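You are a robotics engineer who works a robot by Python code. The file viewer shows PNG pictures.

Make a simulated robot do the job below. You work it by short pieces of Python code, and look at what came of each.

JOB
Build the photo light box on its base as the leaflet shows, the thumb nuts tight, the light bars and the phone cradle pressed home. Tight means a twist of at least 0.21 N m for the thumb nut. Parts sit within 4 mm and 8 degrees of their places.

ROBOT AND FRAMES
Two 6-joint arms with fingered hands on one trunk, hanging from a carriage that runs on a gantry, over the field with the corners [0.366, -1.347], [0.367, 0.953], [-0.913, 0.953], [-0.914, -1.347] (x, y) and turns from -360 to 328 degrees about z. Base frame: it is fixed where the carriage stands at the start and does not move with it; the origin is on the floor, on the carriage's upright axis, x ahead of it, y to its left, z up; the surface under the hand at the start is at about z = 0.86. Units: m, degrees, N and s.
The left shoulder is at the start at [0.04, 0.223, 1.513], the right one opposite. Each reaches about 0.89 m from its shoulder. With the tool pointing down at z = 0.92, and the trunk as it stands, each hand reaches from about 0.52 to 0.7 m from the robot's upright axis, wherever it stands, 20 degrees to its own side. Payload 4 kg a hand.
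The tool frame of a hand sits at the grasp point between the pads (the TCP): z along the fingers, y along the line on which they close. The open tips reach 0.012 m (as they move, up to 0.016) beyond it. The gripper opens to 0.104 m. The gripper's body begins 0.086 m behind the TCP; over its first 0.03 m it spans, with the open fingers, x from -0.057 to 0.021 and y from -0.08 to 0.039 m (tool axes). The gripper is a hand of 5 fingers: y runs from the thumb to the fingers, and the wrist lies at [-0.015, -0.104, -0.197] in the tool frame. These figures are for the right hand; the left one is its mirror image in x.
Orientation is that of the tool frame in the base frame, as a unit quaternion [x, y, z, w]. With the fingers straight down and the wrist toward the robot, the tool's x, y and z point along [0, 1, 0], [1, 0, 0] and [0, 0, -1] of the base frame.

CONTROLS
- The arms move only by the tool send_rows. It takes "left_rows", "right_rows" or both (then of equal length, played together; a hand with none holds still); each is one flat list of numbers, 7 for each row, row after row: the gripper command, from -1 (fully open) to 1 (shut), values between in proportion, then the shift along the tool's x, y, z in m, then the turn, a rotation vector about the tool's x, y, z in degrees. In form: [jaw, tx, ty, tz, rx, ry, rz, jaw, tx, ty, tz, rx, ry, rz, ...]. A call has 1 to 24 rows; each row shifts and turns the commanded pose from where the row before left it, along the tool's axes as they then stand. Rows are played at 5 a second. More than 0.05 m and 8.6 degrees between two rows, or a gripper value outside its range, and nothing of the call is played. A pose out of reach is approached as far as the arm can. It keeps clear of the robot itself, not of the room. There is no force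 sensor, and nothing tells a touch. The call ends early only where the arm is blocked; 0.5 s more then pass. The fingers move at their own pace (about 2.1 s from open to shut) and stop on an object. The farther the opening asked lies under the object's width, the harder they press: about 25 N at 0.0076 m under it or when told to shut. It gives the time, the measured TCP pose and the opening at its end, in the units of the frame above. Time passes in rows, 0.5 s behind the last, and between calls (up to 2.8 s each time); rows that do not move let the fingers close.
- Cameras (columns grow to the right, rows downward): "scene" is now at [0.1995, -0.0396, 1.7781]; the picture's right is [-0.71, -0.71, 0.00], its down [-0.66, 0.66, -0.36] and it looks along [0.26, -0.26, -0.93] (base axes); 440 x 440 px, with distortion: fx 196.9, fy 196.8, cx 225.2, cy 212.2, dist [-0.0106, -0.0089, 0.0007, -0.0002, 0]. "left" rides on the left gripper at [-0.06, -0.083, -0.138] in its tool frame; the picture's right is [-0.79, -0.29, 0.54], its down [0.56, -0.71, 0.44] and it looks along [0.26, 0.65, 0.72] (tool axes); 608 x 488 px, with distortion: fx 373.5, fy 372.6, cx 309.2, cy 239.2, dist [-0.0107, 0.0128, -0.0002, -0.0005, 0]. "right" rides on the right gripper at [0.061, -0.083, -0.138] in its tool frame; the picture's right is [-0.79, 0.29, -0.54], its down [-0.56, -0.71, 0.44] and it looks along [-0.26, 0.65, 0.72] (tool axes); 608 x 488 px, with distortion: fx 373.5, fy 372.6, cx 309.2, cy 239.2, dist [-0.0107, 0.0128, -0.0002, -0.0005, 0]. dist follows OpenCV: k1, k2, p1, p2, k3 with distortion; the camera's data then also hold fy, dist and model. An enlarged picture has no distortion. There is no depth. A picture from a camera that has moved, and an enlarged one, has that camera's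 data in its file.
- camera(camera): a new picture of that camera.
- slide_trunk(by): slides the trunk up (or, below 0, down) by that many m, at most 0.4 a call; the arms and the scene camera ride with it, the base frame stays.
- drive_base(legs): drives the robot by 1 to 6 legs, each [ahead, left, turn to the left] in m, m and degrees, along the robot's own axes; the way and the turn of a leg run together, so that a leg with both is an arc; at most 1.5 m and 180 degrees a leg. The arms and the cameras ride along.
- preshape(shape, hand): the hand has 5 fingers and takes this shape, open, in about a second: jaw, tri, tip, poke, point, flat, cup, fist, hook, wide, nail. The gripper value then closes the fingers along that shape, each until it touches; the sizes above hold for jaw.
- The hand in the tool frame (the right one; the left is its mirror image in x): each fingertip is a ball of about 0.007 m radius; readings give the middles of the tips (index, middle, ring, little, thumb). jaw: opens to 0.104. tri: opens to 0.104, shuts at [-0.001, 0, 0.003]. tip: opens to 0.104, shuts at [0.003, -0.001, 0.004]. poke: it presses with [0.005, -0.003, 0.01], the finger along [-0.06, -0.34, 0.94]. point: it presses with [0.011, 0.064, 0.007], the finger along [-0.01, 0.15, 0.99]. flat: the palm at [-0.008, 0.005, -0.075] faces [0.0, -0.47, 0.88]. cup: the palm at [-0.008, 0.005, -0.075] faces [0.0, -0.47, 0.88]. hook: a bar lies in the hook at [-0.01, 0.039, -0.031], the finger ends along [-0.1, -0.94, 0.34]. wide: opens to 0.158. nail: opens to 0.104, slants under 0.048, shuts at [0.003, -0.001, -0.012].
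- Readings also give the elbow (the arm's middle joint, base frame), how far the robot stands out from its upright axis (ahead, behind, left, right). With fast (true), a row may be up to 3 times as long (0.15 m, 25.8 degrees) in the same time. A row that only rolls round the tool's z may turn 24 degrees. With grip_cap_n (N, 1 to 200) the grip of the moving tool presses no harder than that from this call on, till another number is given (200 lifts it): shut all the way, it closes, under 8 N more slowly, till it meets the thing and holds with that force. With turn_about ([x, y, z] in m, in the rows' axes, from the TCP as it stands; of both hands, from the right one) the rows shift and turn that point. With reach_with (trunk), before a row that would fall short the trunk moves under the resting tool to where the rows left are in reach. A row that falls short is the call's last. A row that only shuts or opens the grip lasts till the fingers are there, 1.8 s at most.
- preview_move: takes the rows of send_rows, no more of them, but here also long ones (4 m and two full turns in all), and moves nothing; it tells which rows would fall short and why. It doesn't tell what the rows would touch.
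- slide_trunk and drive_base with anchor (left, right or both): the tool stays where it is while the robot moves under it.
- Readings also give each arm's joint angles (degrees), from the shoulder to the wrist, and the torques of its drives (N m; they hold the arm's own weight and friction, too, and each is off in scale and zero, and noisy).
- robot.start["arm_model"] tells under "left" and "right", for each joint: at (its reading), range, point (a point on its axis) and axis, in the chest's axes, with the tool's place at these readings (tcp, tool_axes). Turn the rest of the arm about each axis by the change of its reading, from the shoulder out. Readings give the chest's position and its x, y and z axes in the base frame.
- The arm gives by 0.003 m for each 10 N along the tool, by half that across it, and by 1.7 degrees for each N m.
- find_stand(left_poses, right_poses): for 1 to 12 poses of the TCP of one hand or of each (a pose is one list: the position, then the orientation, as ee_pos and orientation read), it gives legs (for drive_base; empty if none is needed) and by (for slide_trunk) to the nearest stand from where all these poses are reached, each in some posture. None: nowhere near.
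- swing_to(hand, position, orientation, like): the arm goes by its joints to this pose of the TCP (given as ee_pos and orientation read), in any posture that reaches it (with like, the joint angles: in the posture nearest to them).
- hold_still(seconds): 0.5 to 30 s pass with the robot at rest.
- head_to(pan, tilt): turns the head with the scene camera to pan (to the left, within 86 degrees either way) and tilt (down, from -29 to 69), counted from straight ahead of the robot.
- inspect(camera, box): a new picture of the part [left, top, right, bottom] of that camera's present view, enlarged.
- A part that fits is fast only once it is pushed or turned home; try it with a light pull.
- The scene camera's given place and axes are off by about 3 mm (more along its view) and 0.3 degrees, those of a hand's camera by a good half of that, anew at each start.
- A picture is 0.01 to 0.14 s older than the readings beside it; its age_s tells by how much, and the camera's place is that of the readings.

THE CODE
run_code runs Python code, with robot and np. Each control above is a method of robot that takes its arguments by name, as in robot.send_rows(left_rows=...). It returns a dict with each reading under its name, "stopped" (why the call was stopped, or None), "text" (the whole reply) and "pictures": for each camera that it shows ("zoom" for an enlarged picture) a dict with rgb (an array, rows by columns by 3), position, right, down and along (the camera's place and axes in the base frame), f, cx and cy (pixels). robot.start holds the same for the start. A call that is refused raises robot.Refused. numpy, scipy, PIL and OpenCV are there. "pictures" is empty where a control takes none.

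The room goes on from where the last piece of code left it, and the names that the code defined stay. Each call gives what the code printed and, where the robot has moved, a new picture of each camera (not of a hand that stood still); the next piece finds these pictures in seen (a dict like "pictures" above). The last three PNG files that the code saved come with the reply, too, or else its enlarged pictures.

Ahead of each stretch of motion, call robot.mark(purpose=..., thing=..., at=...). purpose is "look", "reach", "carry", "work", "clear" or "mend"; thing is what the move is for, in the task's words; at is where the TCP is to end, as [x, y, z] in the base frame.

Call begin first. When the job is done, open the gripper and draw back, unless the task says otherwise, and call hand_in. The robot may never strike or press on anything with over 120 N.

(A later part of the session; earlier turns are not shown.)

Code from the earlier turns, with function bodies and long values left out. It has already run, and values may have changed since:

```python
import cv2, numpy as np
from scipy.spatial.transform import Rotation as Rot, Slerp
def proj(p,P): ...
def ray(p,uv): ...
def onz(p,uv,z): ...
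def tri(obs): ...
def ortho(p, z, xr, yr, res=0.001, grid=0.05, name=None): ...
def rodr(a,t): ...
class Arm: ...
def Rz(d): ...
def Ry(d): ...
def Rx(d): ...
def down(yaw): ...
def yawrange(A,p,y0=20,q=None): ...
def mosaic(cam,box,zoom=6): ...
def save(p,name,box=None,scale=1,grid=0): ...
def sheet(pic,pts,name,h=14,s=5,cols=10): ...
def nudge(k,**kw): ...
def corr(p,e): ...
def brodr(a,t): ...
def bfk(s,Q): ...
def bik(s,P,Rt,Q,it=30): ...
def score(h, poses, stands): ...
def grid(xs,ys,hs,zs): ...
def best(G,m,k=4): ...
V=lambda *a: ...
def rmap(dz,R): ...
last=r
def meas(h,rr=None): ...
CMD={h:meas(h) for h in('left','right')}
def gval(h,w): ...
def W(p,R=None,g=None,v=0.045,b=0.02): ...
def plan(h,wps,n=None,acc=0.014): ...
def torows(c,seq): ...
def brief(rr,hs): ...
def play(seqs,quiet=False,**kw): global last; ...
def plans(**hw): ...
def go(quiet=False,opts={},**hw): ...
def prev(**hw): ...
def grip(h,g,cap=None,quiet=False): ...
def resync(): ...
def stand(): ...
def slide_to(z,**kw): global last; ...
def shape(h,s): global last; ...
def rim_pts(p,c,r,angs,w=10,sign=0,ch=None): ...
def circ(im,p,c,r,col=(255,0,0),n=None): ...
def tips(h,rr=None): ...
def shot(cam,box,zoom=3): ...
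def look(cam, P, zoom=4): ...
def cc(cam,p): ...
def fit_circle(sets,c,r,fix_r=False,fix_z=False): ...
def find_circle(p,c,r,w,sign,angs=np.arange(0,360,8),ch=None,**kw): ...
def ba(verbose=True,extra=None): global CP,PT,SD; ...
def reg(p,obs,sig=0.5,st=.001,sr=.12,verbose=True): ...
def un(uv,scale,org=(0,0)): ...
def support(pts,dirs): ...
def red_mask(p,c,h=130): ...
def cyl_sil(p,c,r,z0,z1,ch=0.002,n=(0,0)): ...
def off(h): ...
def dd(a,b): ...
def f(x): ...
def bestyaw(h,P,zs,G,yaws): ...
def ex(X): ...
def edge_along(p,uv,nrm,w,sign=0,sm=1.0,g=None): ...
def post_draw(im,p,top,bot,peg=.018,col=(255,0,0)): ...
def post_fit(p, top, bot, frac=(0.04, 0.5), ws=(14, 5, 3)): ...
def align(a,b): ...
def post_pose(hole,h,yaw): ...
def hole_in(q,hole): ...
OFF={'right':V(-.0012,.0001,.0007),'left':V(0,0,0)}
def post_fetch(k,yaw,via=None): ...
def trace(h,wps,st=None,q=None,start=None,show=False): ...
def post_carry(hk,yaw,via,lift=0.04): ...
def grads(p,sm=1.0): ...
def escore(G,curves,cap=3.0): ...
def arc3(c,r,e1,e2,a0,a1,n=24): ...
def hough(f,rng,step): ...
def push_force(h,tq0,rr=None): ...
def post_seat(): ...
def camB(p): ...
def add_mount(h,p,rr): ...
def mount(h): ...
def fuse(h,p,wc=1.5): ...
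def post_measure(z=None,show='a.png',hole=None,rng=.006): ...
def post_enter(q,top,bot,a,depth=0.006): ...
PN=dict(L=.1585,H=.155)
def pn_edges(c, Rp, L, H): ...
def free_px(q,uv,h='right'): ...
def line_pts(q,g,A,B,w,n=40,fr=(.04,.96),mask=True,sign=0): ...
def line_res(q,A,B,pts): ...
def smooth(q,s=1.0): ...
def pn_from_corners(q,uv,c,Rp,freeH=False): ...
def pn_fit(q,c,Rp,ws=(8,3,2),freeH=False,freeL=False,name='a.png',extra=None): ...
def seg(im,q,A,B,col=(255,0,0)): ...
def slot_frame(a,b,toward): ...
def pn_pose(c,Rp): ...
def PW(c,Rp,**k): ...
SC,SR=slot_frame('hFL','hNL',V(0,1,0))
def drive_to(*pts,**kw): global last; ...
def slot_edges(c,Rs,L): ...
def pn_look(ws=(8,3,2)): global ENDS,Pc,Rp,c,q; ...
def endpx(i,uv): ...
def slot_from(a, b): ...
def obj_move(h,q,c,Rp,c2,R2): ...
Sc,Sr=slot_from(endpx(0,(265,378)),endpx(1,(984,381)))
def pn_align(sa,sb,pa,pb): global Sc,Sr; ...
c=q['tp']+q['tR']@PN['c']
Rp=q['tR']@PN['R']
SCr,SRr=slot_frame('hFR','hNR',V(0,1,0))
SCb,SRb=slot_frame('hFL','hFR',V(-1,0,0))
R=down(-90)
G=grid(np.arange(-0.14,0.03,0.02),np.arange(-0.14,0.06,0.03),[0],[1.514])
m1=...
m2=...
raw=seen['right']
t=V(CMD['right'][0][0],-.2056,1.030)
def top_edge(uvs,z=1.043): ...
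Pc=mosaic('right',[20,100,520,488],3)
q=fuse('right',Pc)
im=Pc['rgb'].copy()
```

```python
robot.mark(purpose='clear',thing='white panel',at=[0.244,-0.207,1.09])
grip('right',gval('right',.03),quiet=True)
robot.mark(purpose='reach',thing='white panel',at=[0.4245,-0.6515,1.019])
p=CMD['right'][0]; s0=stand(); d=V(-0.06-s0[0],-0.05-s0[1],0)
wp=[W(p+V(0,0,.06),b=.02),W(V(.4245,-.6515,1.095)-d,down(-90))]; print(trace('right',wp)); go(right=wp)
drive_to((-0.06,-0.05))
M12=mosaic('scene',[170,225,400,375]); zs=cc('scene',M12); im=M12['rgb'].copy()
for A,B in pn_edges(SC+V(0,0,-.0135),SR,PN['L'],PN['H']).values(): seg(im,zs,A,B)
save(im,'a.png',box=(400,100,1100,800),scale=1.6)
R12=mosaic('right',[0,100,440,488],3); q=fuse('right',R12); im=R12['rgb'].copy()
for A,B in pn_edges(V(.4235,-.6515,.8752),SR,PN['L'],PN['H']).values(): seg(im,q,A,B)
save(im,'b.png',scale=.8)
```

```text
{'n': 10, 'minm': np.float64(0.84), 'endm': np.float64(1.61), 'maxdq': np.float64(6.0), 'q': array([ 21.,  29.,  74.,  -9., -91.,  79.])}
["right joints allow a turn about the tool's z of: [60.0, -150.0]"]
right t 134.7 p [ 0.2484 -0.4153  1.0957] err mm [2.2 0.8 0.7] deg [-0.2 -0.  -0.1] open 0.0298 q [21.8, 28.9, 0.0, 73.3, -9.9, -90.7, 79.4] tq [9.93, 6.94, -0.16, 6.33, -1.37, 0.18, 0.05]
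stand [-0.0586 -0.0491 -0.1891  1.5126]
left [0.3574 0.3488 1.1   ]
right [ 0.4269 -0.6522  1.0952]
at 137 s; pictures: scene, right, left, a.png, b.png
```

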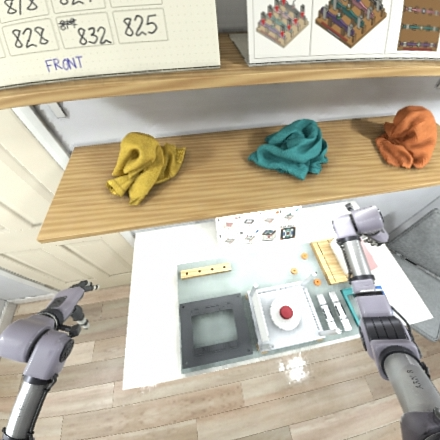

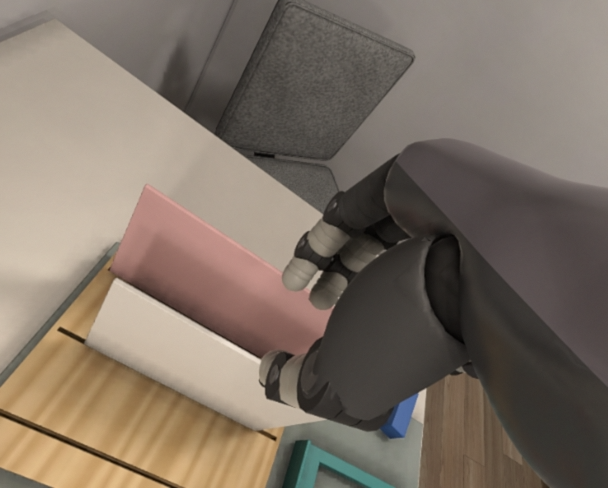

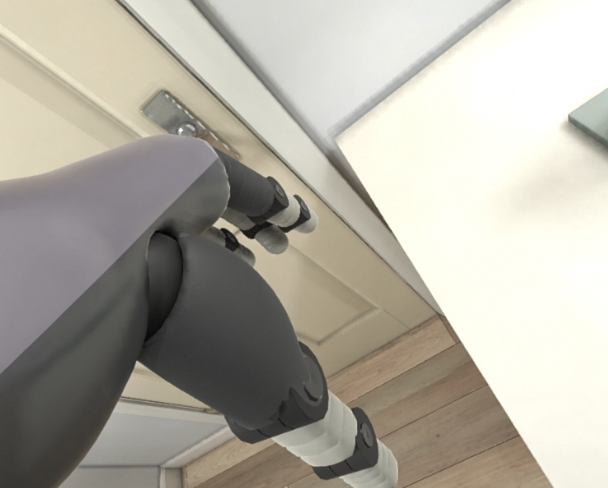

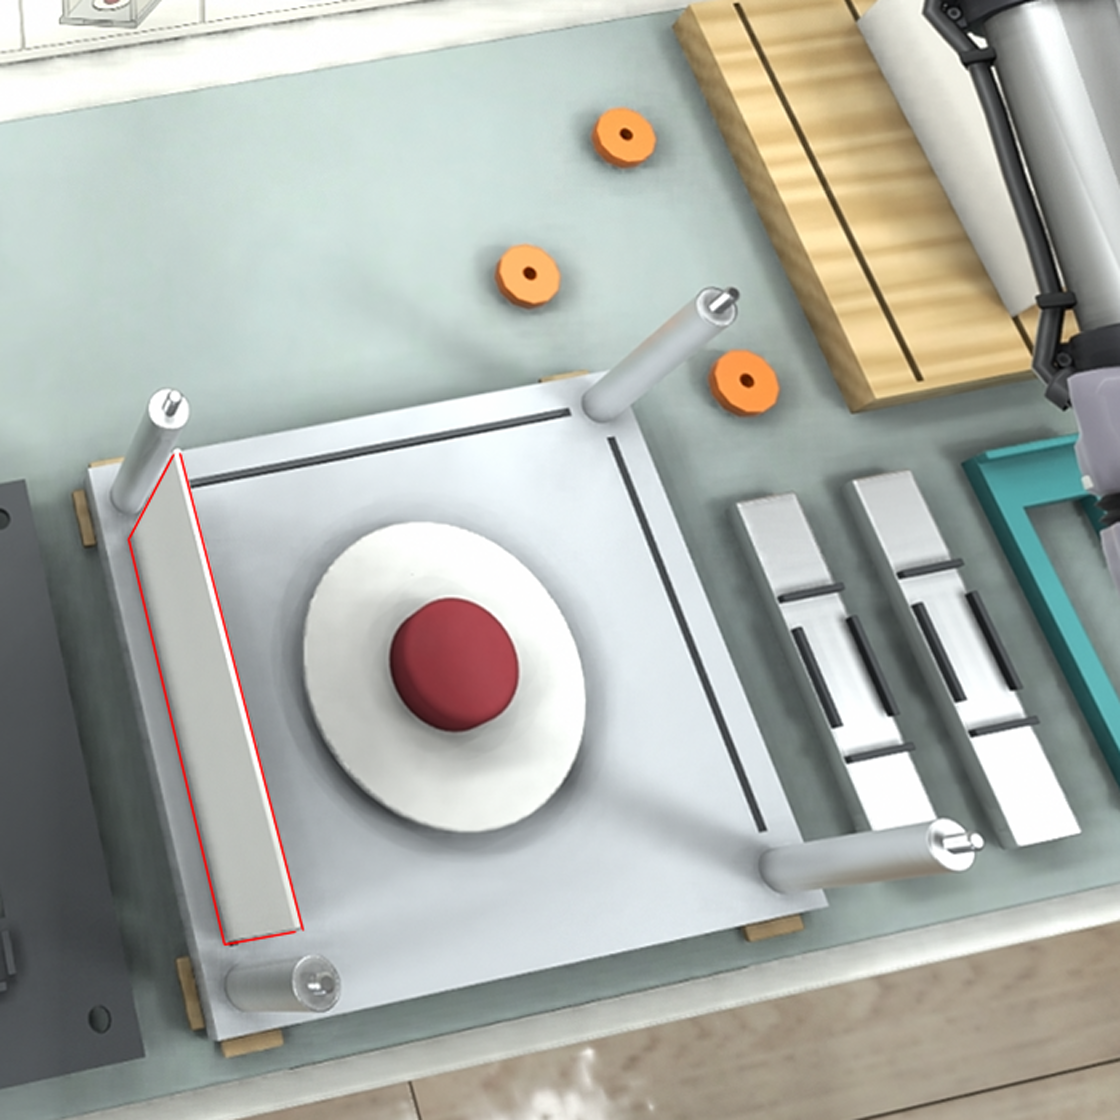

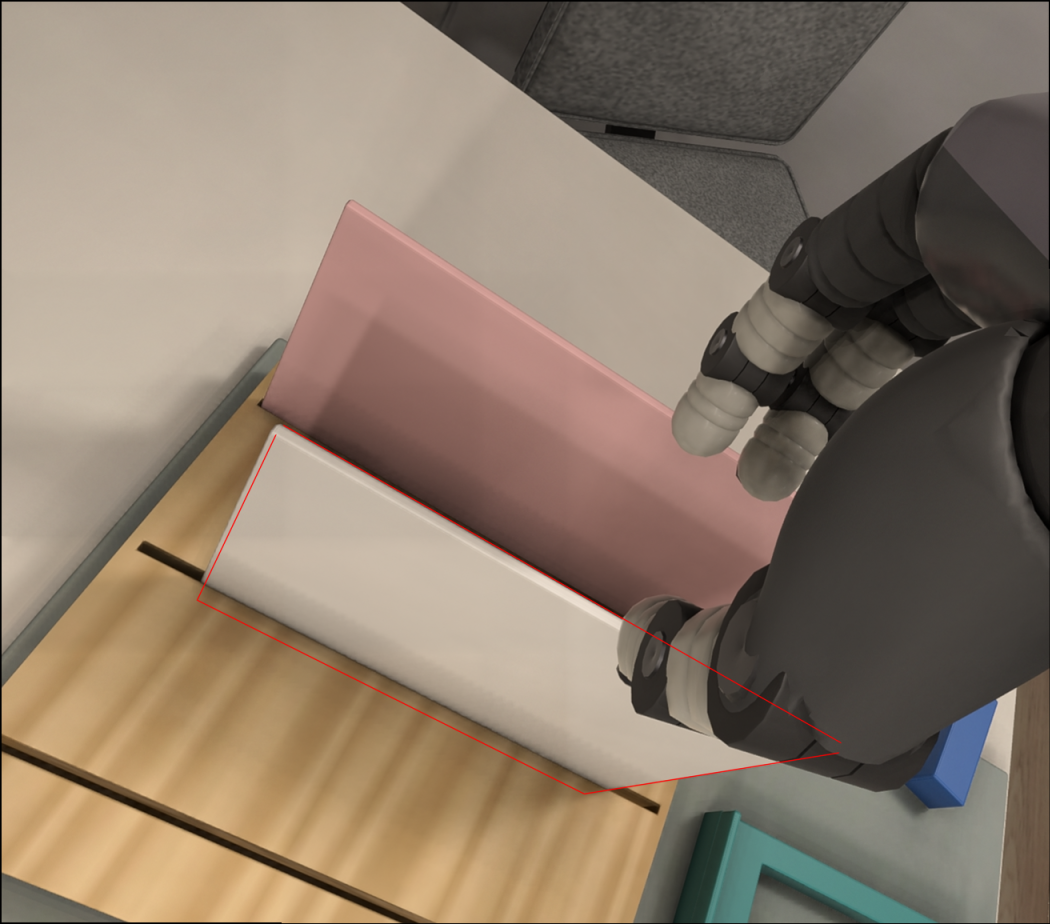

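```python
def pn_grab(x,y,L):
    PN.update(L=L,H=.1585); Rt=Rot.from_rotvec([4.8,0,6.0],degrees=True).as_matrix(); R=down(-90)@Rt.T
    t=V(x+.0008,y,1.019)-OFF['right']
    go(right=[W(t+V(0,0,.035),R,g=gval('right',.024)),W(t,g=gval('right',.016),v=.02)])
    grip('right',1,25); print(last['right_fingertips'])
    PN['R']=R.T@SR; PN['c']=R.T@(V(x,y+.001,.8752)-t)
    robot.mark(purpose='carry',thing='panel',at=[0.244,-0.4365,1.03] if L<.18 else [0.338,-0.322,1.03])
    go(right=[W(t+V(0,0,.042),v=.012)])
    global Pc,q,c,Rp
    Pc=mosaic('right',[0,100,520,488],3); q=fuse('right',Pc)
    c,Rp=pn_fit(q,q['tp']+q['tR']@PN['c'],q['tR']@PN['R'],(14,6,3,1.5))
pn_grab(.4235,-.6515,.1585)
```

```text
["right joints allow a turn about the tool's z of: [50.0, -130.0]"]
right t 139.0 p [ 0.4238 -0.6508  1.0186] err mm [-0.5  0.7 -0.4] deg [-0.1 -0.   0.1] open 0.0161 q [17.9, 24.7, 0.0, 64.1, -18.0, -74.8, 81.0] tq [9.27, 7.54, -0.36, 6.73, -1.29, 0.23, 0.09]
["right joints allow a turn about the tool's z of: [50.0, -130.0]"]
right t 140.1 p [ 0.4237 -0.6507  1.0182] err mm [-0.6  0.8 -0.8] deg [-0.1 -0.   0.1] open 0.0 q [17.9, 24.7, 0.0, 64.1, -17.9, -74.7, 81.0] tq [9.79, 6.89, -0.38, 6.45, -1.53, 0.45, 0.1]
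[[0.0056, 0.0062, 0.0046], [-0.0103, 0.0038, 0.0029], [-0.0256, -0.0068, -0.0571], [-0.042, -0.0101, -0.0633], [0.0003, -0.0081, 0.0033]]
["right joints allow a turn about the tool's z of: [60.0, -140.0]"]
right t 141.4 p [ 0.4237 -0.6513  1.0607] err mm [-0.6  0.2 -0.3] deg [-0.1 -0.   0.1] open 0.0 q [17.4, 26.9, 0.0, 72.0, -15.3, -81.7, 78.2] tq [9.95, 7.48, -0.43, 6.58, -1.49, 0.36, 0.02]
bottom mid [ 0.4255 -0.6486  0.9113] in hand [ 0.0024 -0.0151  0.1486] rot deg [5.14 0.47 6.64] L,H 0.1585 0.1585 res 0.27 {'bot': 40, 'e1': 40, 'e2': 40, 'top': 20}
at 141 s; pictures: scene, right, a.png
```

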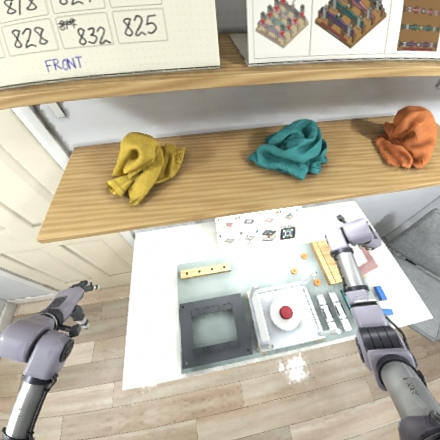

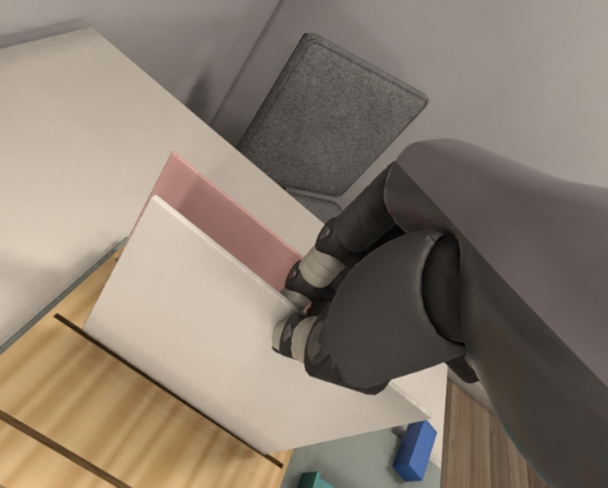

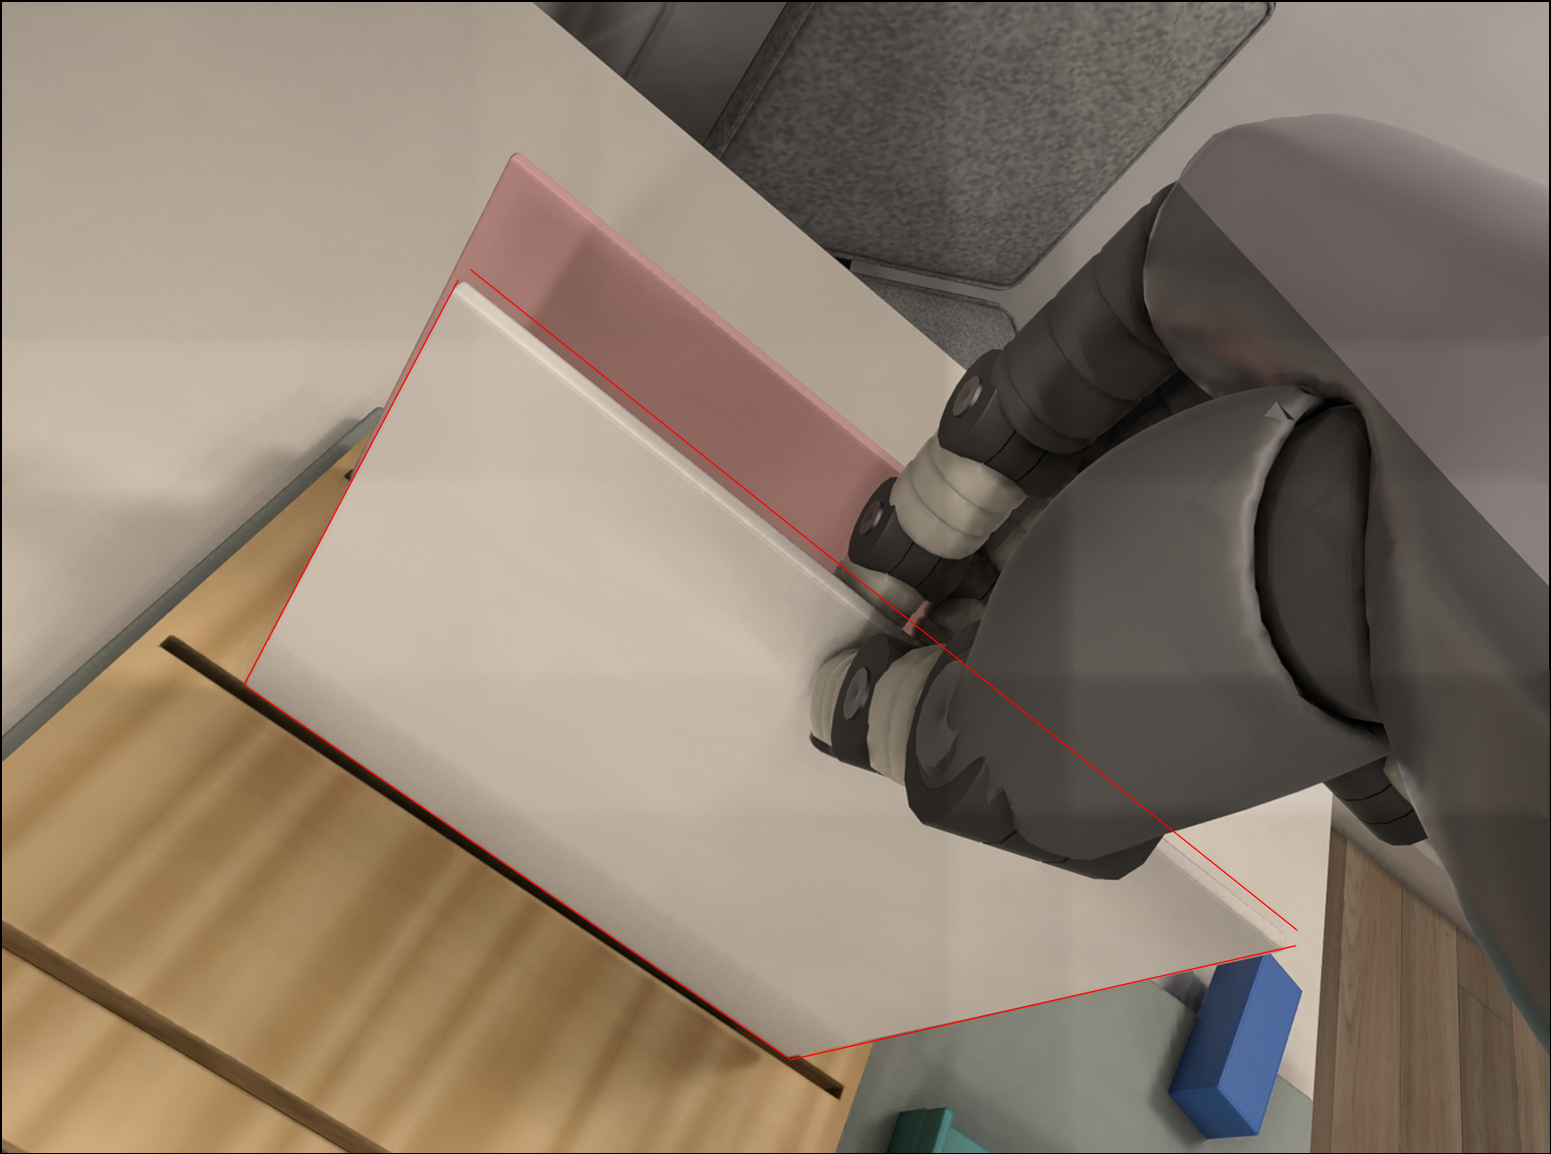

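```python
c,Rp=pn_from_corners(q,dict(b1=V(245,684),b2=V(790,1058),t1=V(465,281),t2=V(1288,934)),c,Rp)
c,Rp=pn_fit(q,c,Rp,(3,1.5))
print('top in hand',PN['c']+PN['R']@V(0,0,PN['H'])); print(last['right_fingertips'])
z=look('right',q['tp'],4); save(z,'b.png',scale=1.5)
```

```text
bottom mid [ 0.4256 -0.6494  0.9089] in hand [ 0.0025 -0.0145  0.151 ] rot deg [4.73 0.5  6.68] L,H 0.1585 0.1585 res 0.18 {'bot': 40, 'e1': 40, 'e2': 40, 'top': 20}
top in hand [ 0.0003 -0.0015 -0.007 ]
[[0.0062, 0.0058, 0.0037], [-0.0103, 0.0038, 0.0029], [-0.0271, -0.0049, -0.0661], [-0.0424, -0.0081, -0.07], [0.0004, -0.0069, 0.003]]
at 141 s; pictures: a.png, b.png
```

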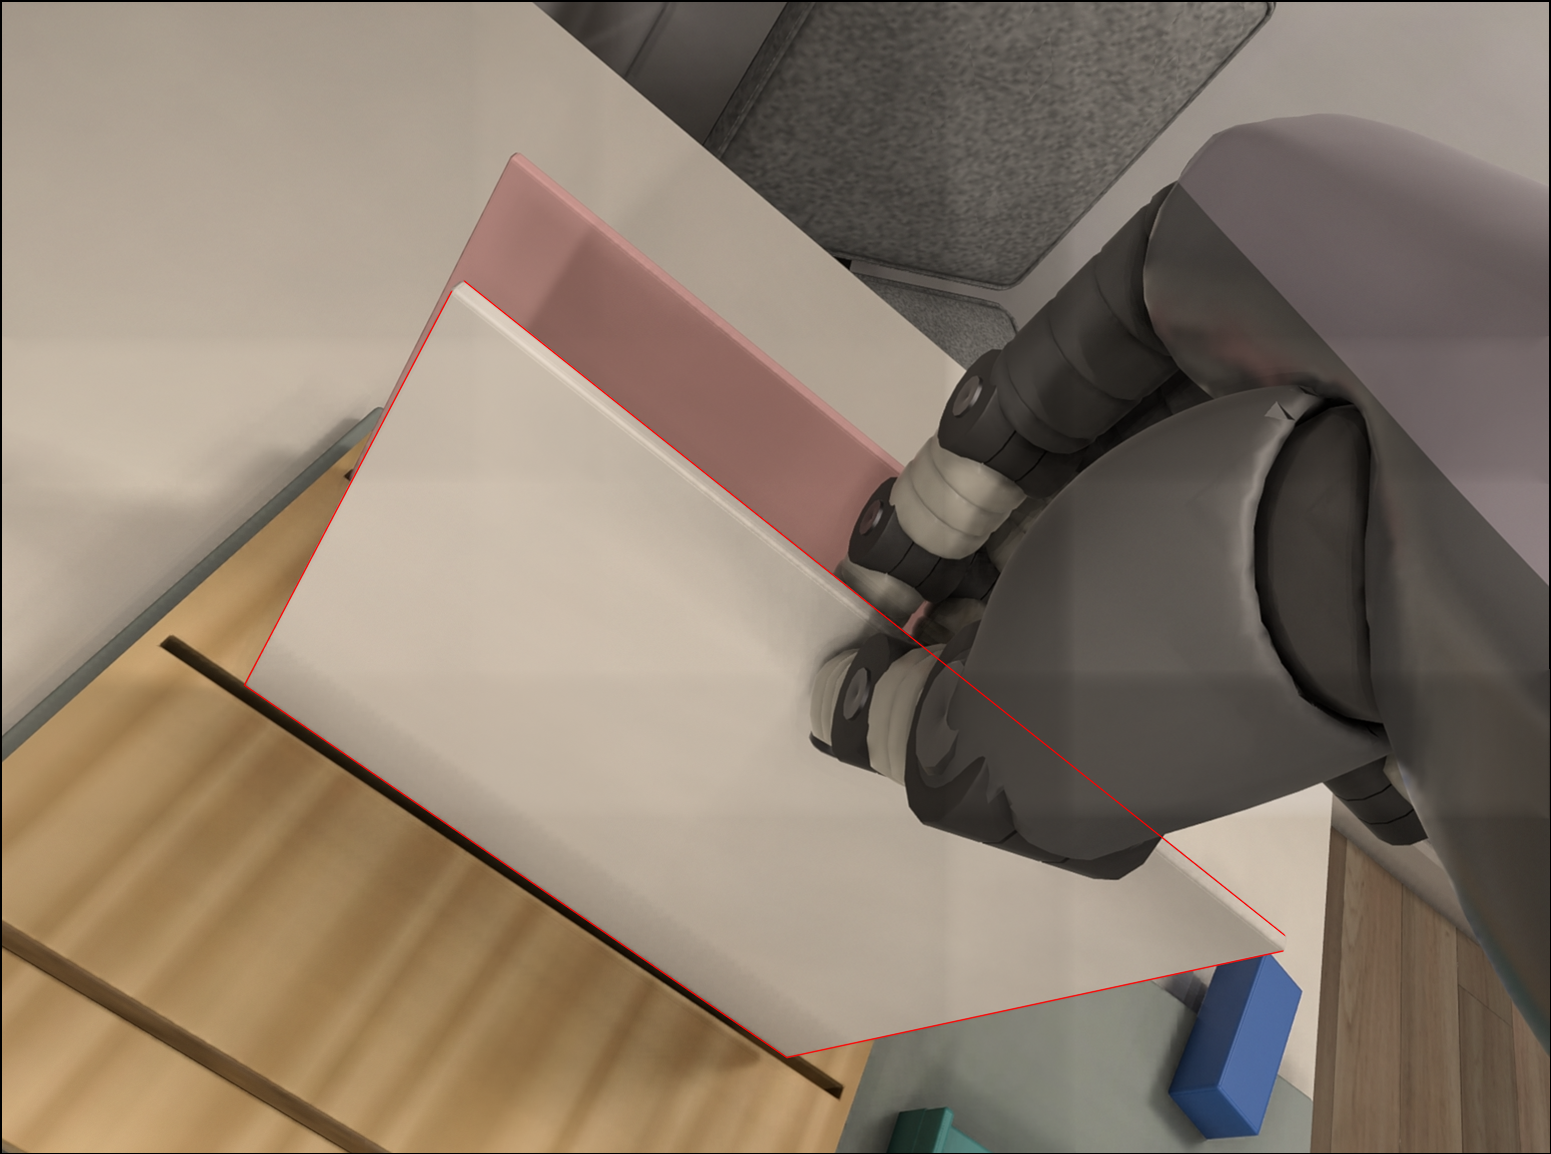

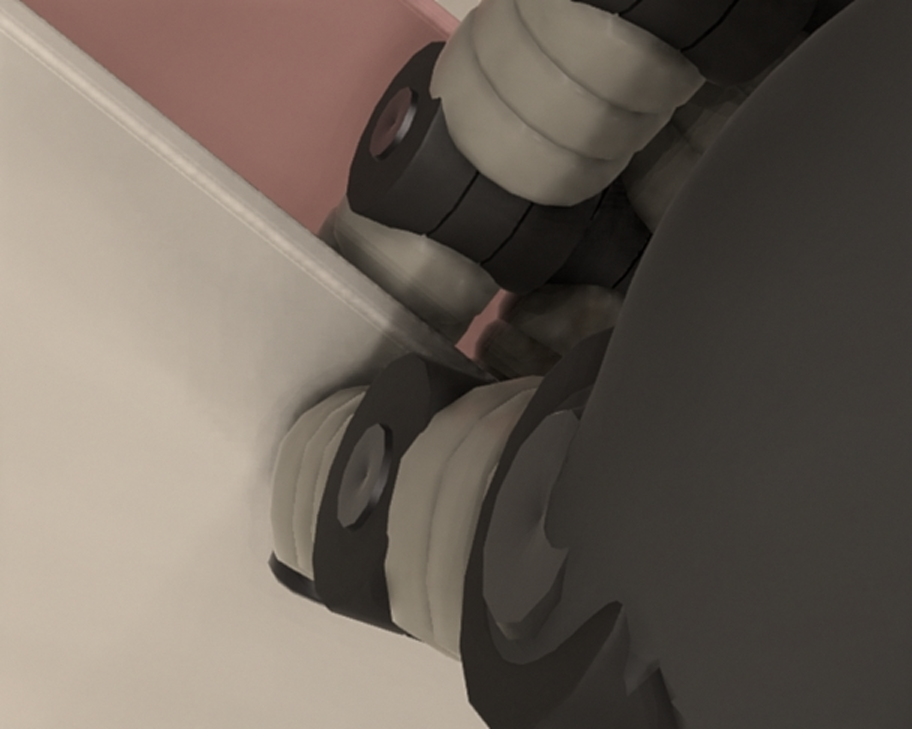

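```python
SC,SR=SCr,SRr
wp=[PW((.42,-.645,.922),SR,v=.02,b=.01),PW((SC[0],-.53,.922),SR,v=.04,b=.03),PW(SC+V(0,0,.016),SR,v=.025,b=.008),PW(SC+V(0,0,.007),SR,v=.008)]
print(trace('right',wp)); go(right=wp)
pn_look((6,3,1.5))
```

```text
{'n': 13, 'minm': np.float64(1.03), 'endm': np.float64(1.36), 'maxdq': np.float64(8.8), 'q': array([-16.,   0., 117., -41., -95.,  77.])}
["right joints allow a turn about the tool's z of: [30.0, -120.0]"]
right t 144.4 p [ 0.2442 -0.439   1.0558] err mm [ 0.7 -0.4 -1. ] deg [ 0.1 -0.  -0. ] open 0.0 q [-15.6, -0.1, 0.0, 116.9, -41.7, -94.5, 76.8] tq [3.14, 1.23, -0.33, 7.63, -1.39, 0.27, 0.06]
bottom mid [ 0.2465 -0.4356  0.9049] in hand [ 0.0056 -0.0149  0.151 ] rot deg [4.94 1.62 6.78] L,H 0.1585 0.1585 res 0.27 {'bot': 40, 'e1': 40, 'e2': 40, 'top': 20}
panel in slot frame [0.0029 0.0009 0.0067] rot [ 0.33 -1.12 -0.07]
at 144 s; pictures: scene, right, a.png, b.png
```

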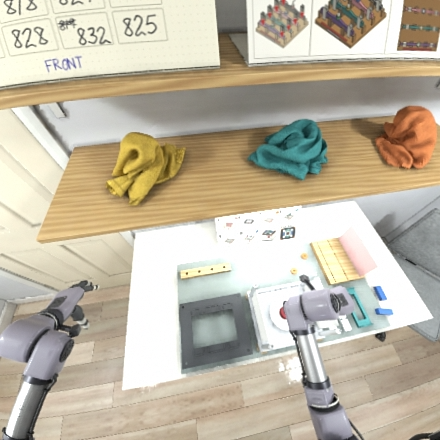

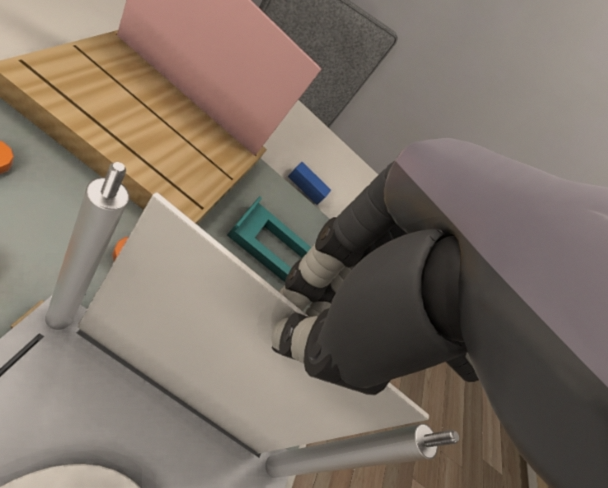

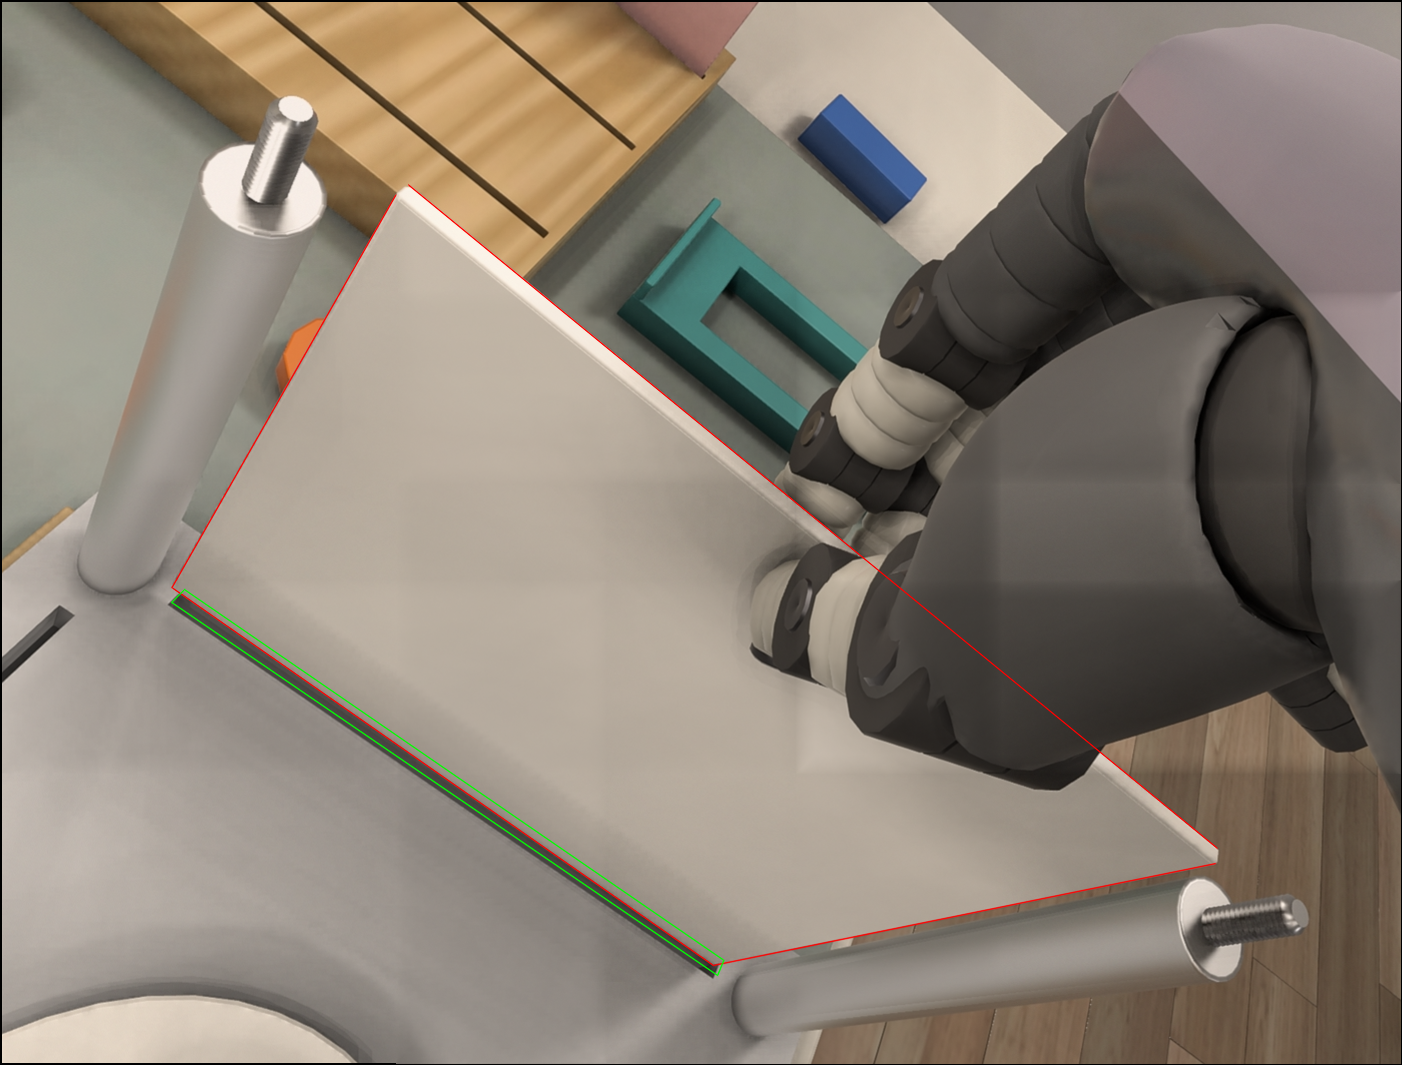

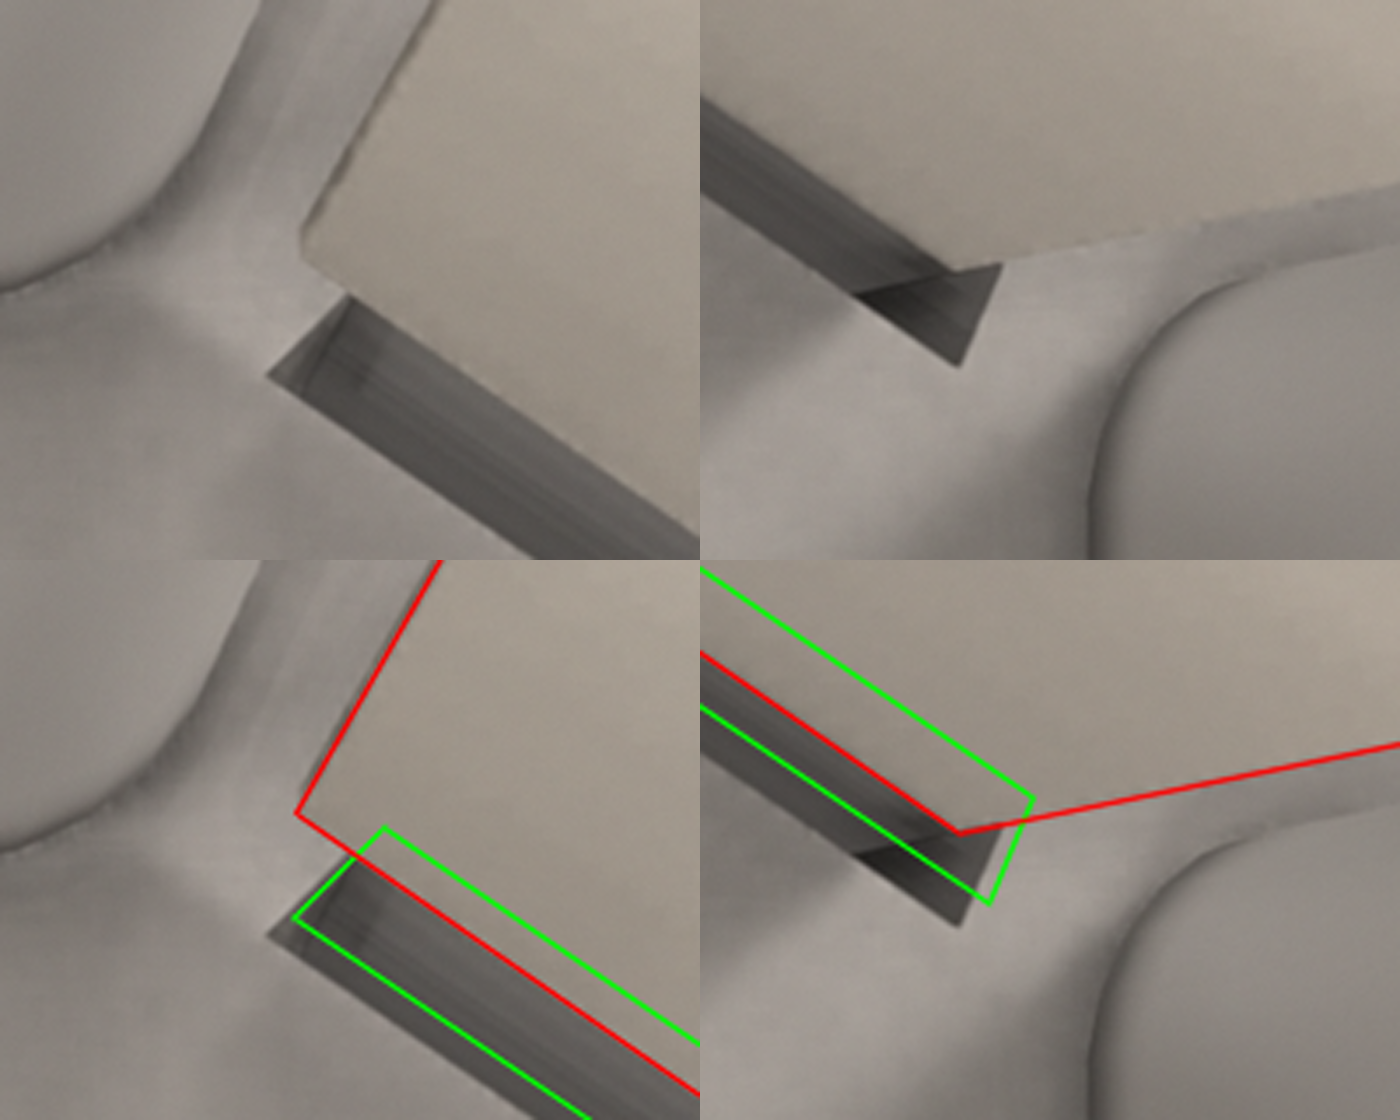

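```python
Pin,R=pn_align((266,375),(960,368),(296,253),(951,271))
tq0=np.array(last['right_joint torques'])
go(right=[W(Pin+V(0,0,.004),R,v=.004,b=.0005),W(Pin-V(0,0,.0025),v=.002)]); print('N',round(push_force('right',tq0),1))
pn_look((4,2,1.5))
```

```text
slot length seen 0.16113511798532865
panel corners in the slot frame mm [81.6714  1.1696  8.2716] [-76.4736   1.13     5.1819]
off mm [ 2.5989 -0.2002  6.7268] yaw 0.01 pitch 1.12
["right joints allow a turn about the tool's z of: [30.0, -200.0]"]
right t 145.7 p [ 0.2431 -0.4383  1.0471] err mm [-0.7  0.1 -0.5] deg [-0.3 -0.1 -0.1] open 0.0 q [-15.3, -0.4, 0.0, 114.9, -42.2, -93.9, 77.2] tq [2.74, 0.86, -0.68, 7.27, -1.52, 0.48, 0.08]
N -0.5
bottom mid [ 0.2441 -0.4355  0.8959] in hand [ 0.0057 -0.0149  0.1508] rot deg [4.9  1.65 6.79] L,H 0.1585 0.1585 res 0.25 {'bot': 40, 'e1': 40, 'e2': 40, 'top': 20}
panel in slot frame [ 0.0005  0.001  -0.0022] rot [ 0.09 -0.09 -0.11]
at 146 s; pictures: scene, right, a.png, b.png
```

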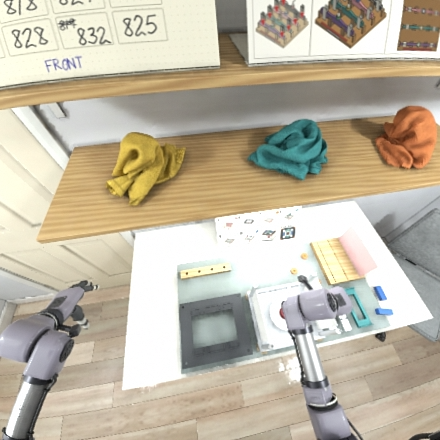

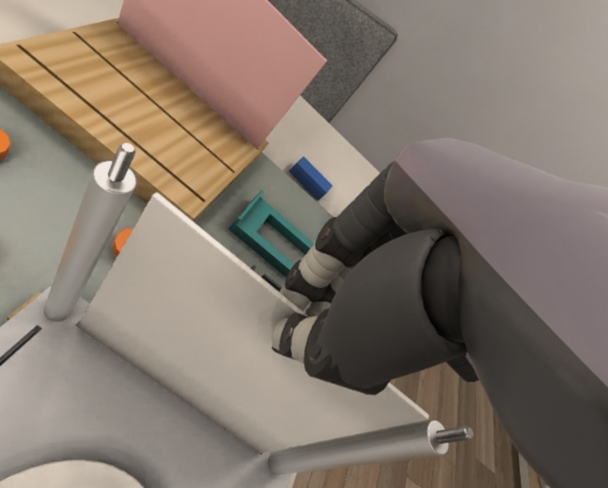

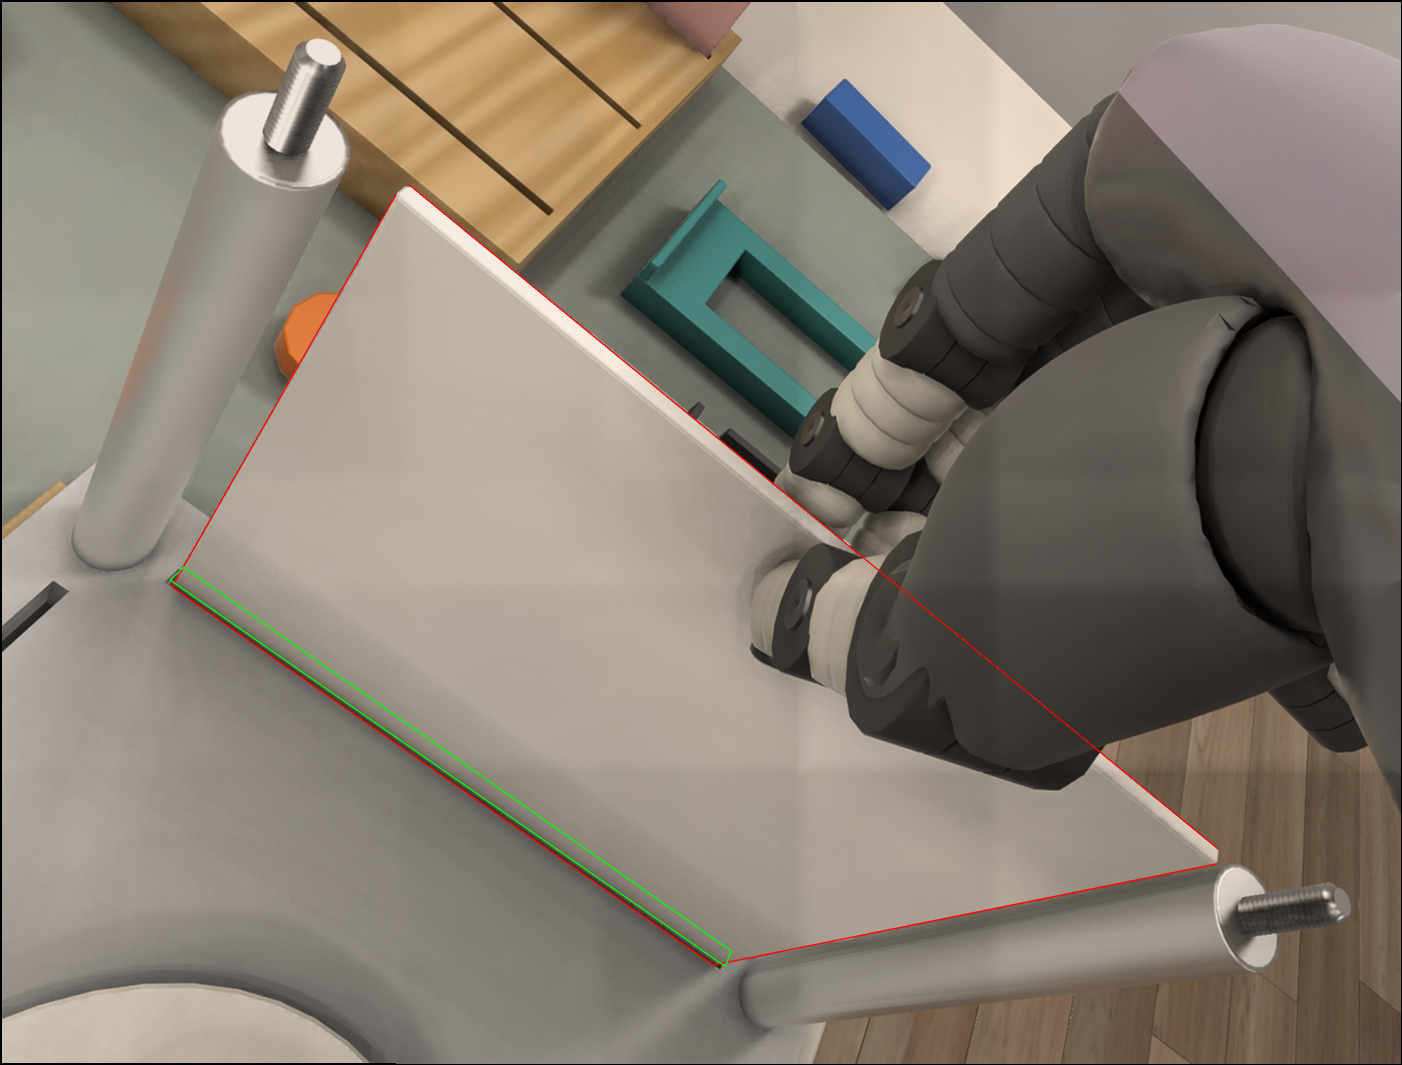

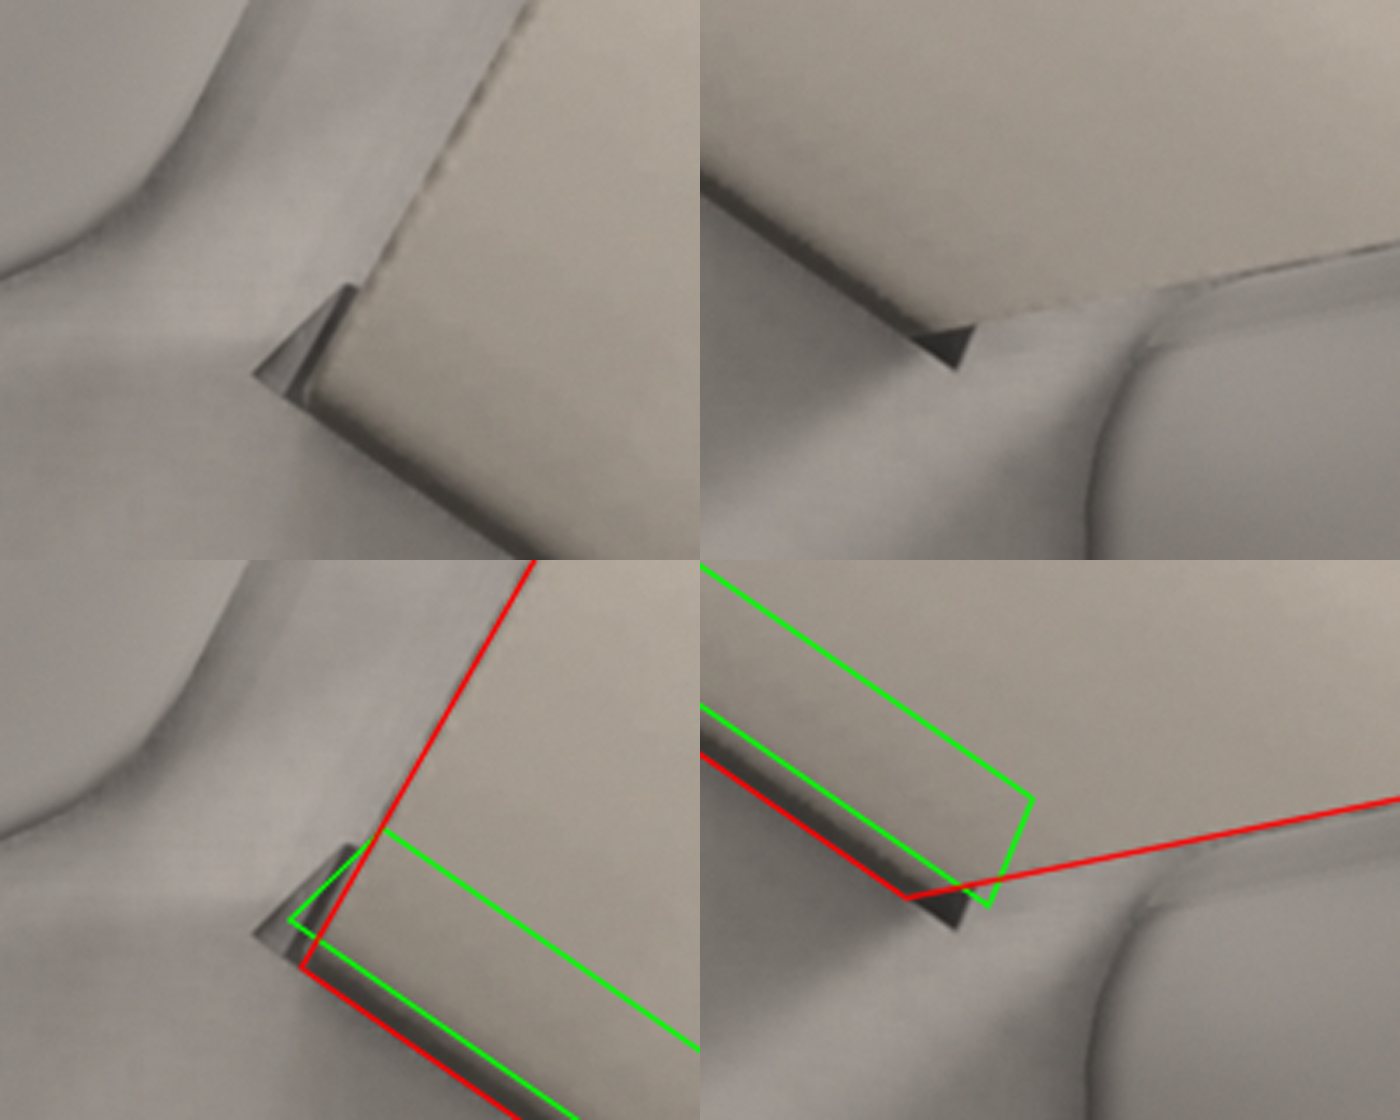

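```python
def pn_release():
    go(right=[W(Pin-V(0,0,.0143),v=.004)]); print('N',round(push_force('right',tq0),1))
    robot.mark(purpose='clear',thing='panel',at=[float(x) for x in CMD['right'][0]+V(0,0,.055)])
    p,R=CMD['right']
    play({'right':[(p,R,gval('right',w)) for w in(.007,.007,.007,.007,.007,.007)]},quiet=True)
    grip('right',gval('right',.028))
    global Pc,q
    Pc=mosaic('right',[0,100,520,488],3); q=fuse('right',Pc); im=Pc['rgb'].copy()
    for A,B in pn_edges(Sc+V(0,0,-.0135),Sr,PN['L'],PN['H']).values(): seg(im,q,A,B)
    save(im,'a.png',scale=.8)
pn_release()
```

```text
["right joints allow a turn about the tool's z of: [30.0, -200.0]"]
right t 146.6 p [ 0.245  -0.4379  1.0366] err mm [1.2 0.5 0.8] deg [-0.4 -0.1 -0.1] open 0.0 q [-15.7, -0.5, 0.0, 113.1, -42.2, -92.3, 78.6] tq [2.09, 0.79, -0.38, 6.73, -1.04, 0.18, -0.06]
N 2.5
["right joints allow a turn about the tool's z of: [30.0, -200.0]"]
right t 149.7 p [ 0.2433 -0.4384  1.0354] err mm [-0.5  0.  -0.4] deg [-0.3 -0.  -0.1] open 0.0273 q [-15.7, -0.4, 0.0, 113.0, -42.1, -92.2, 78.7] tq [2.8, 0.93, -0.16, 7.07, -1.39, 0.22, 0.01]
at 150 s; pictures: scene, right, a.png
```

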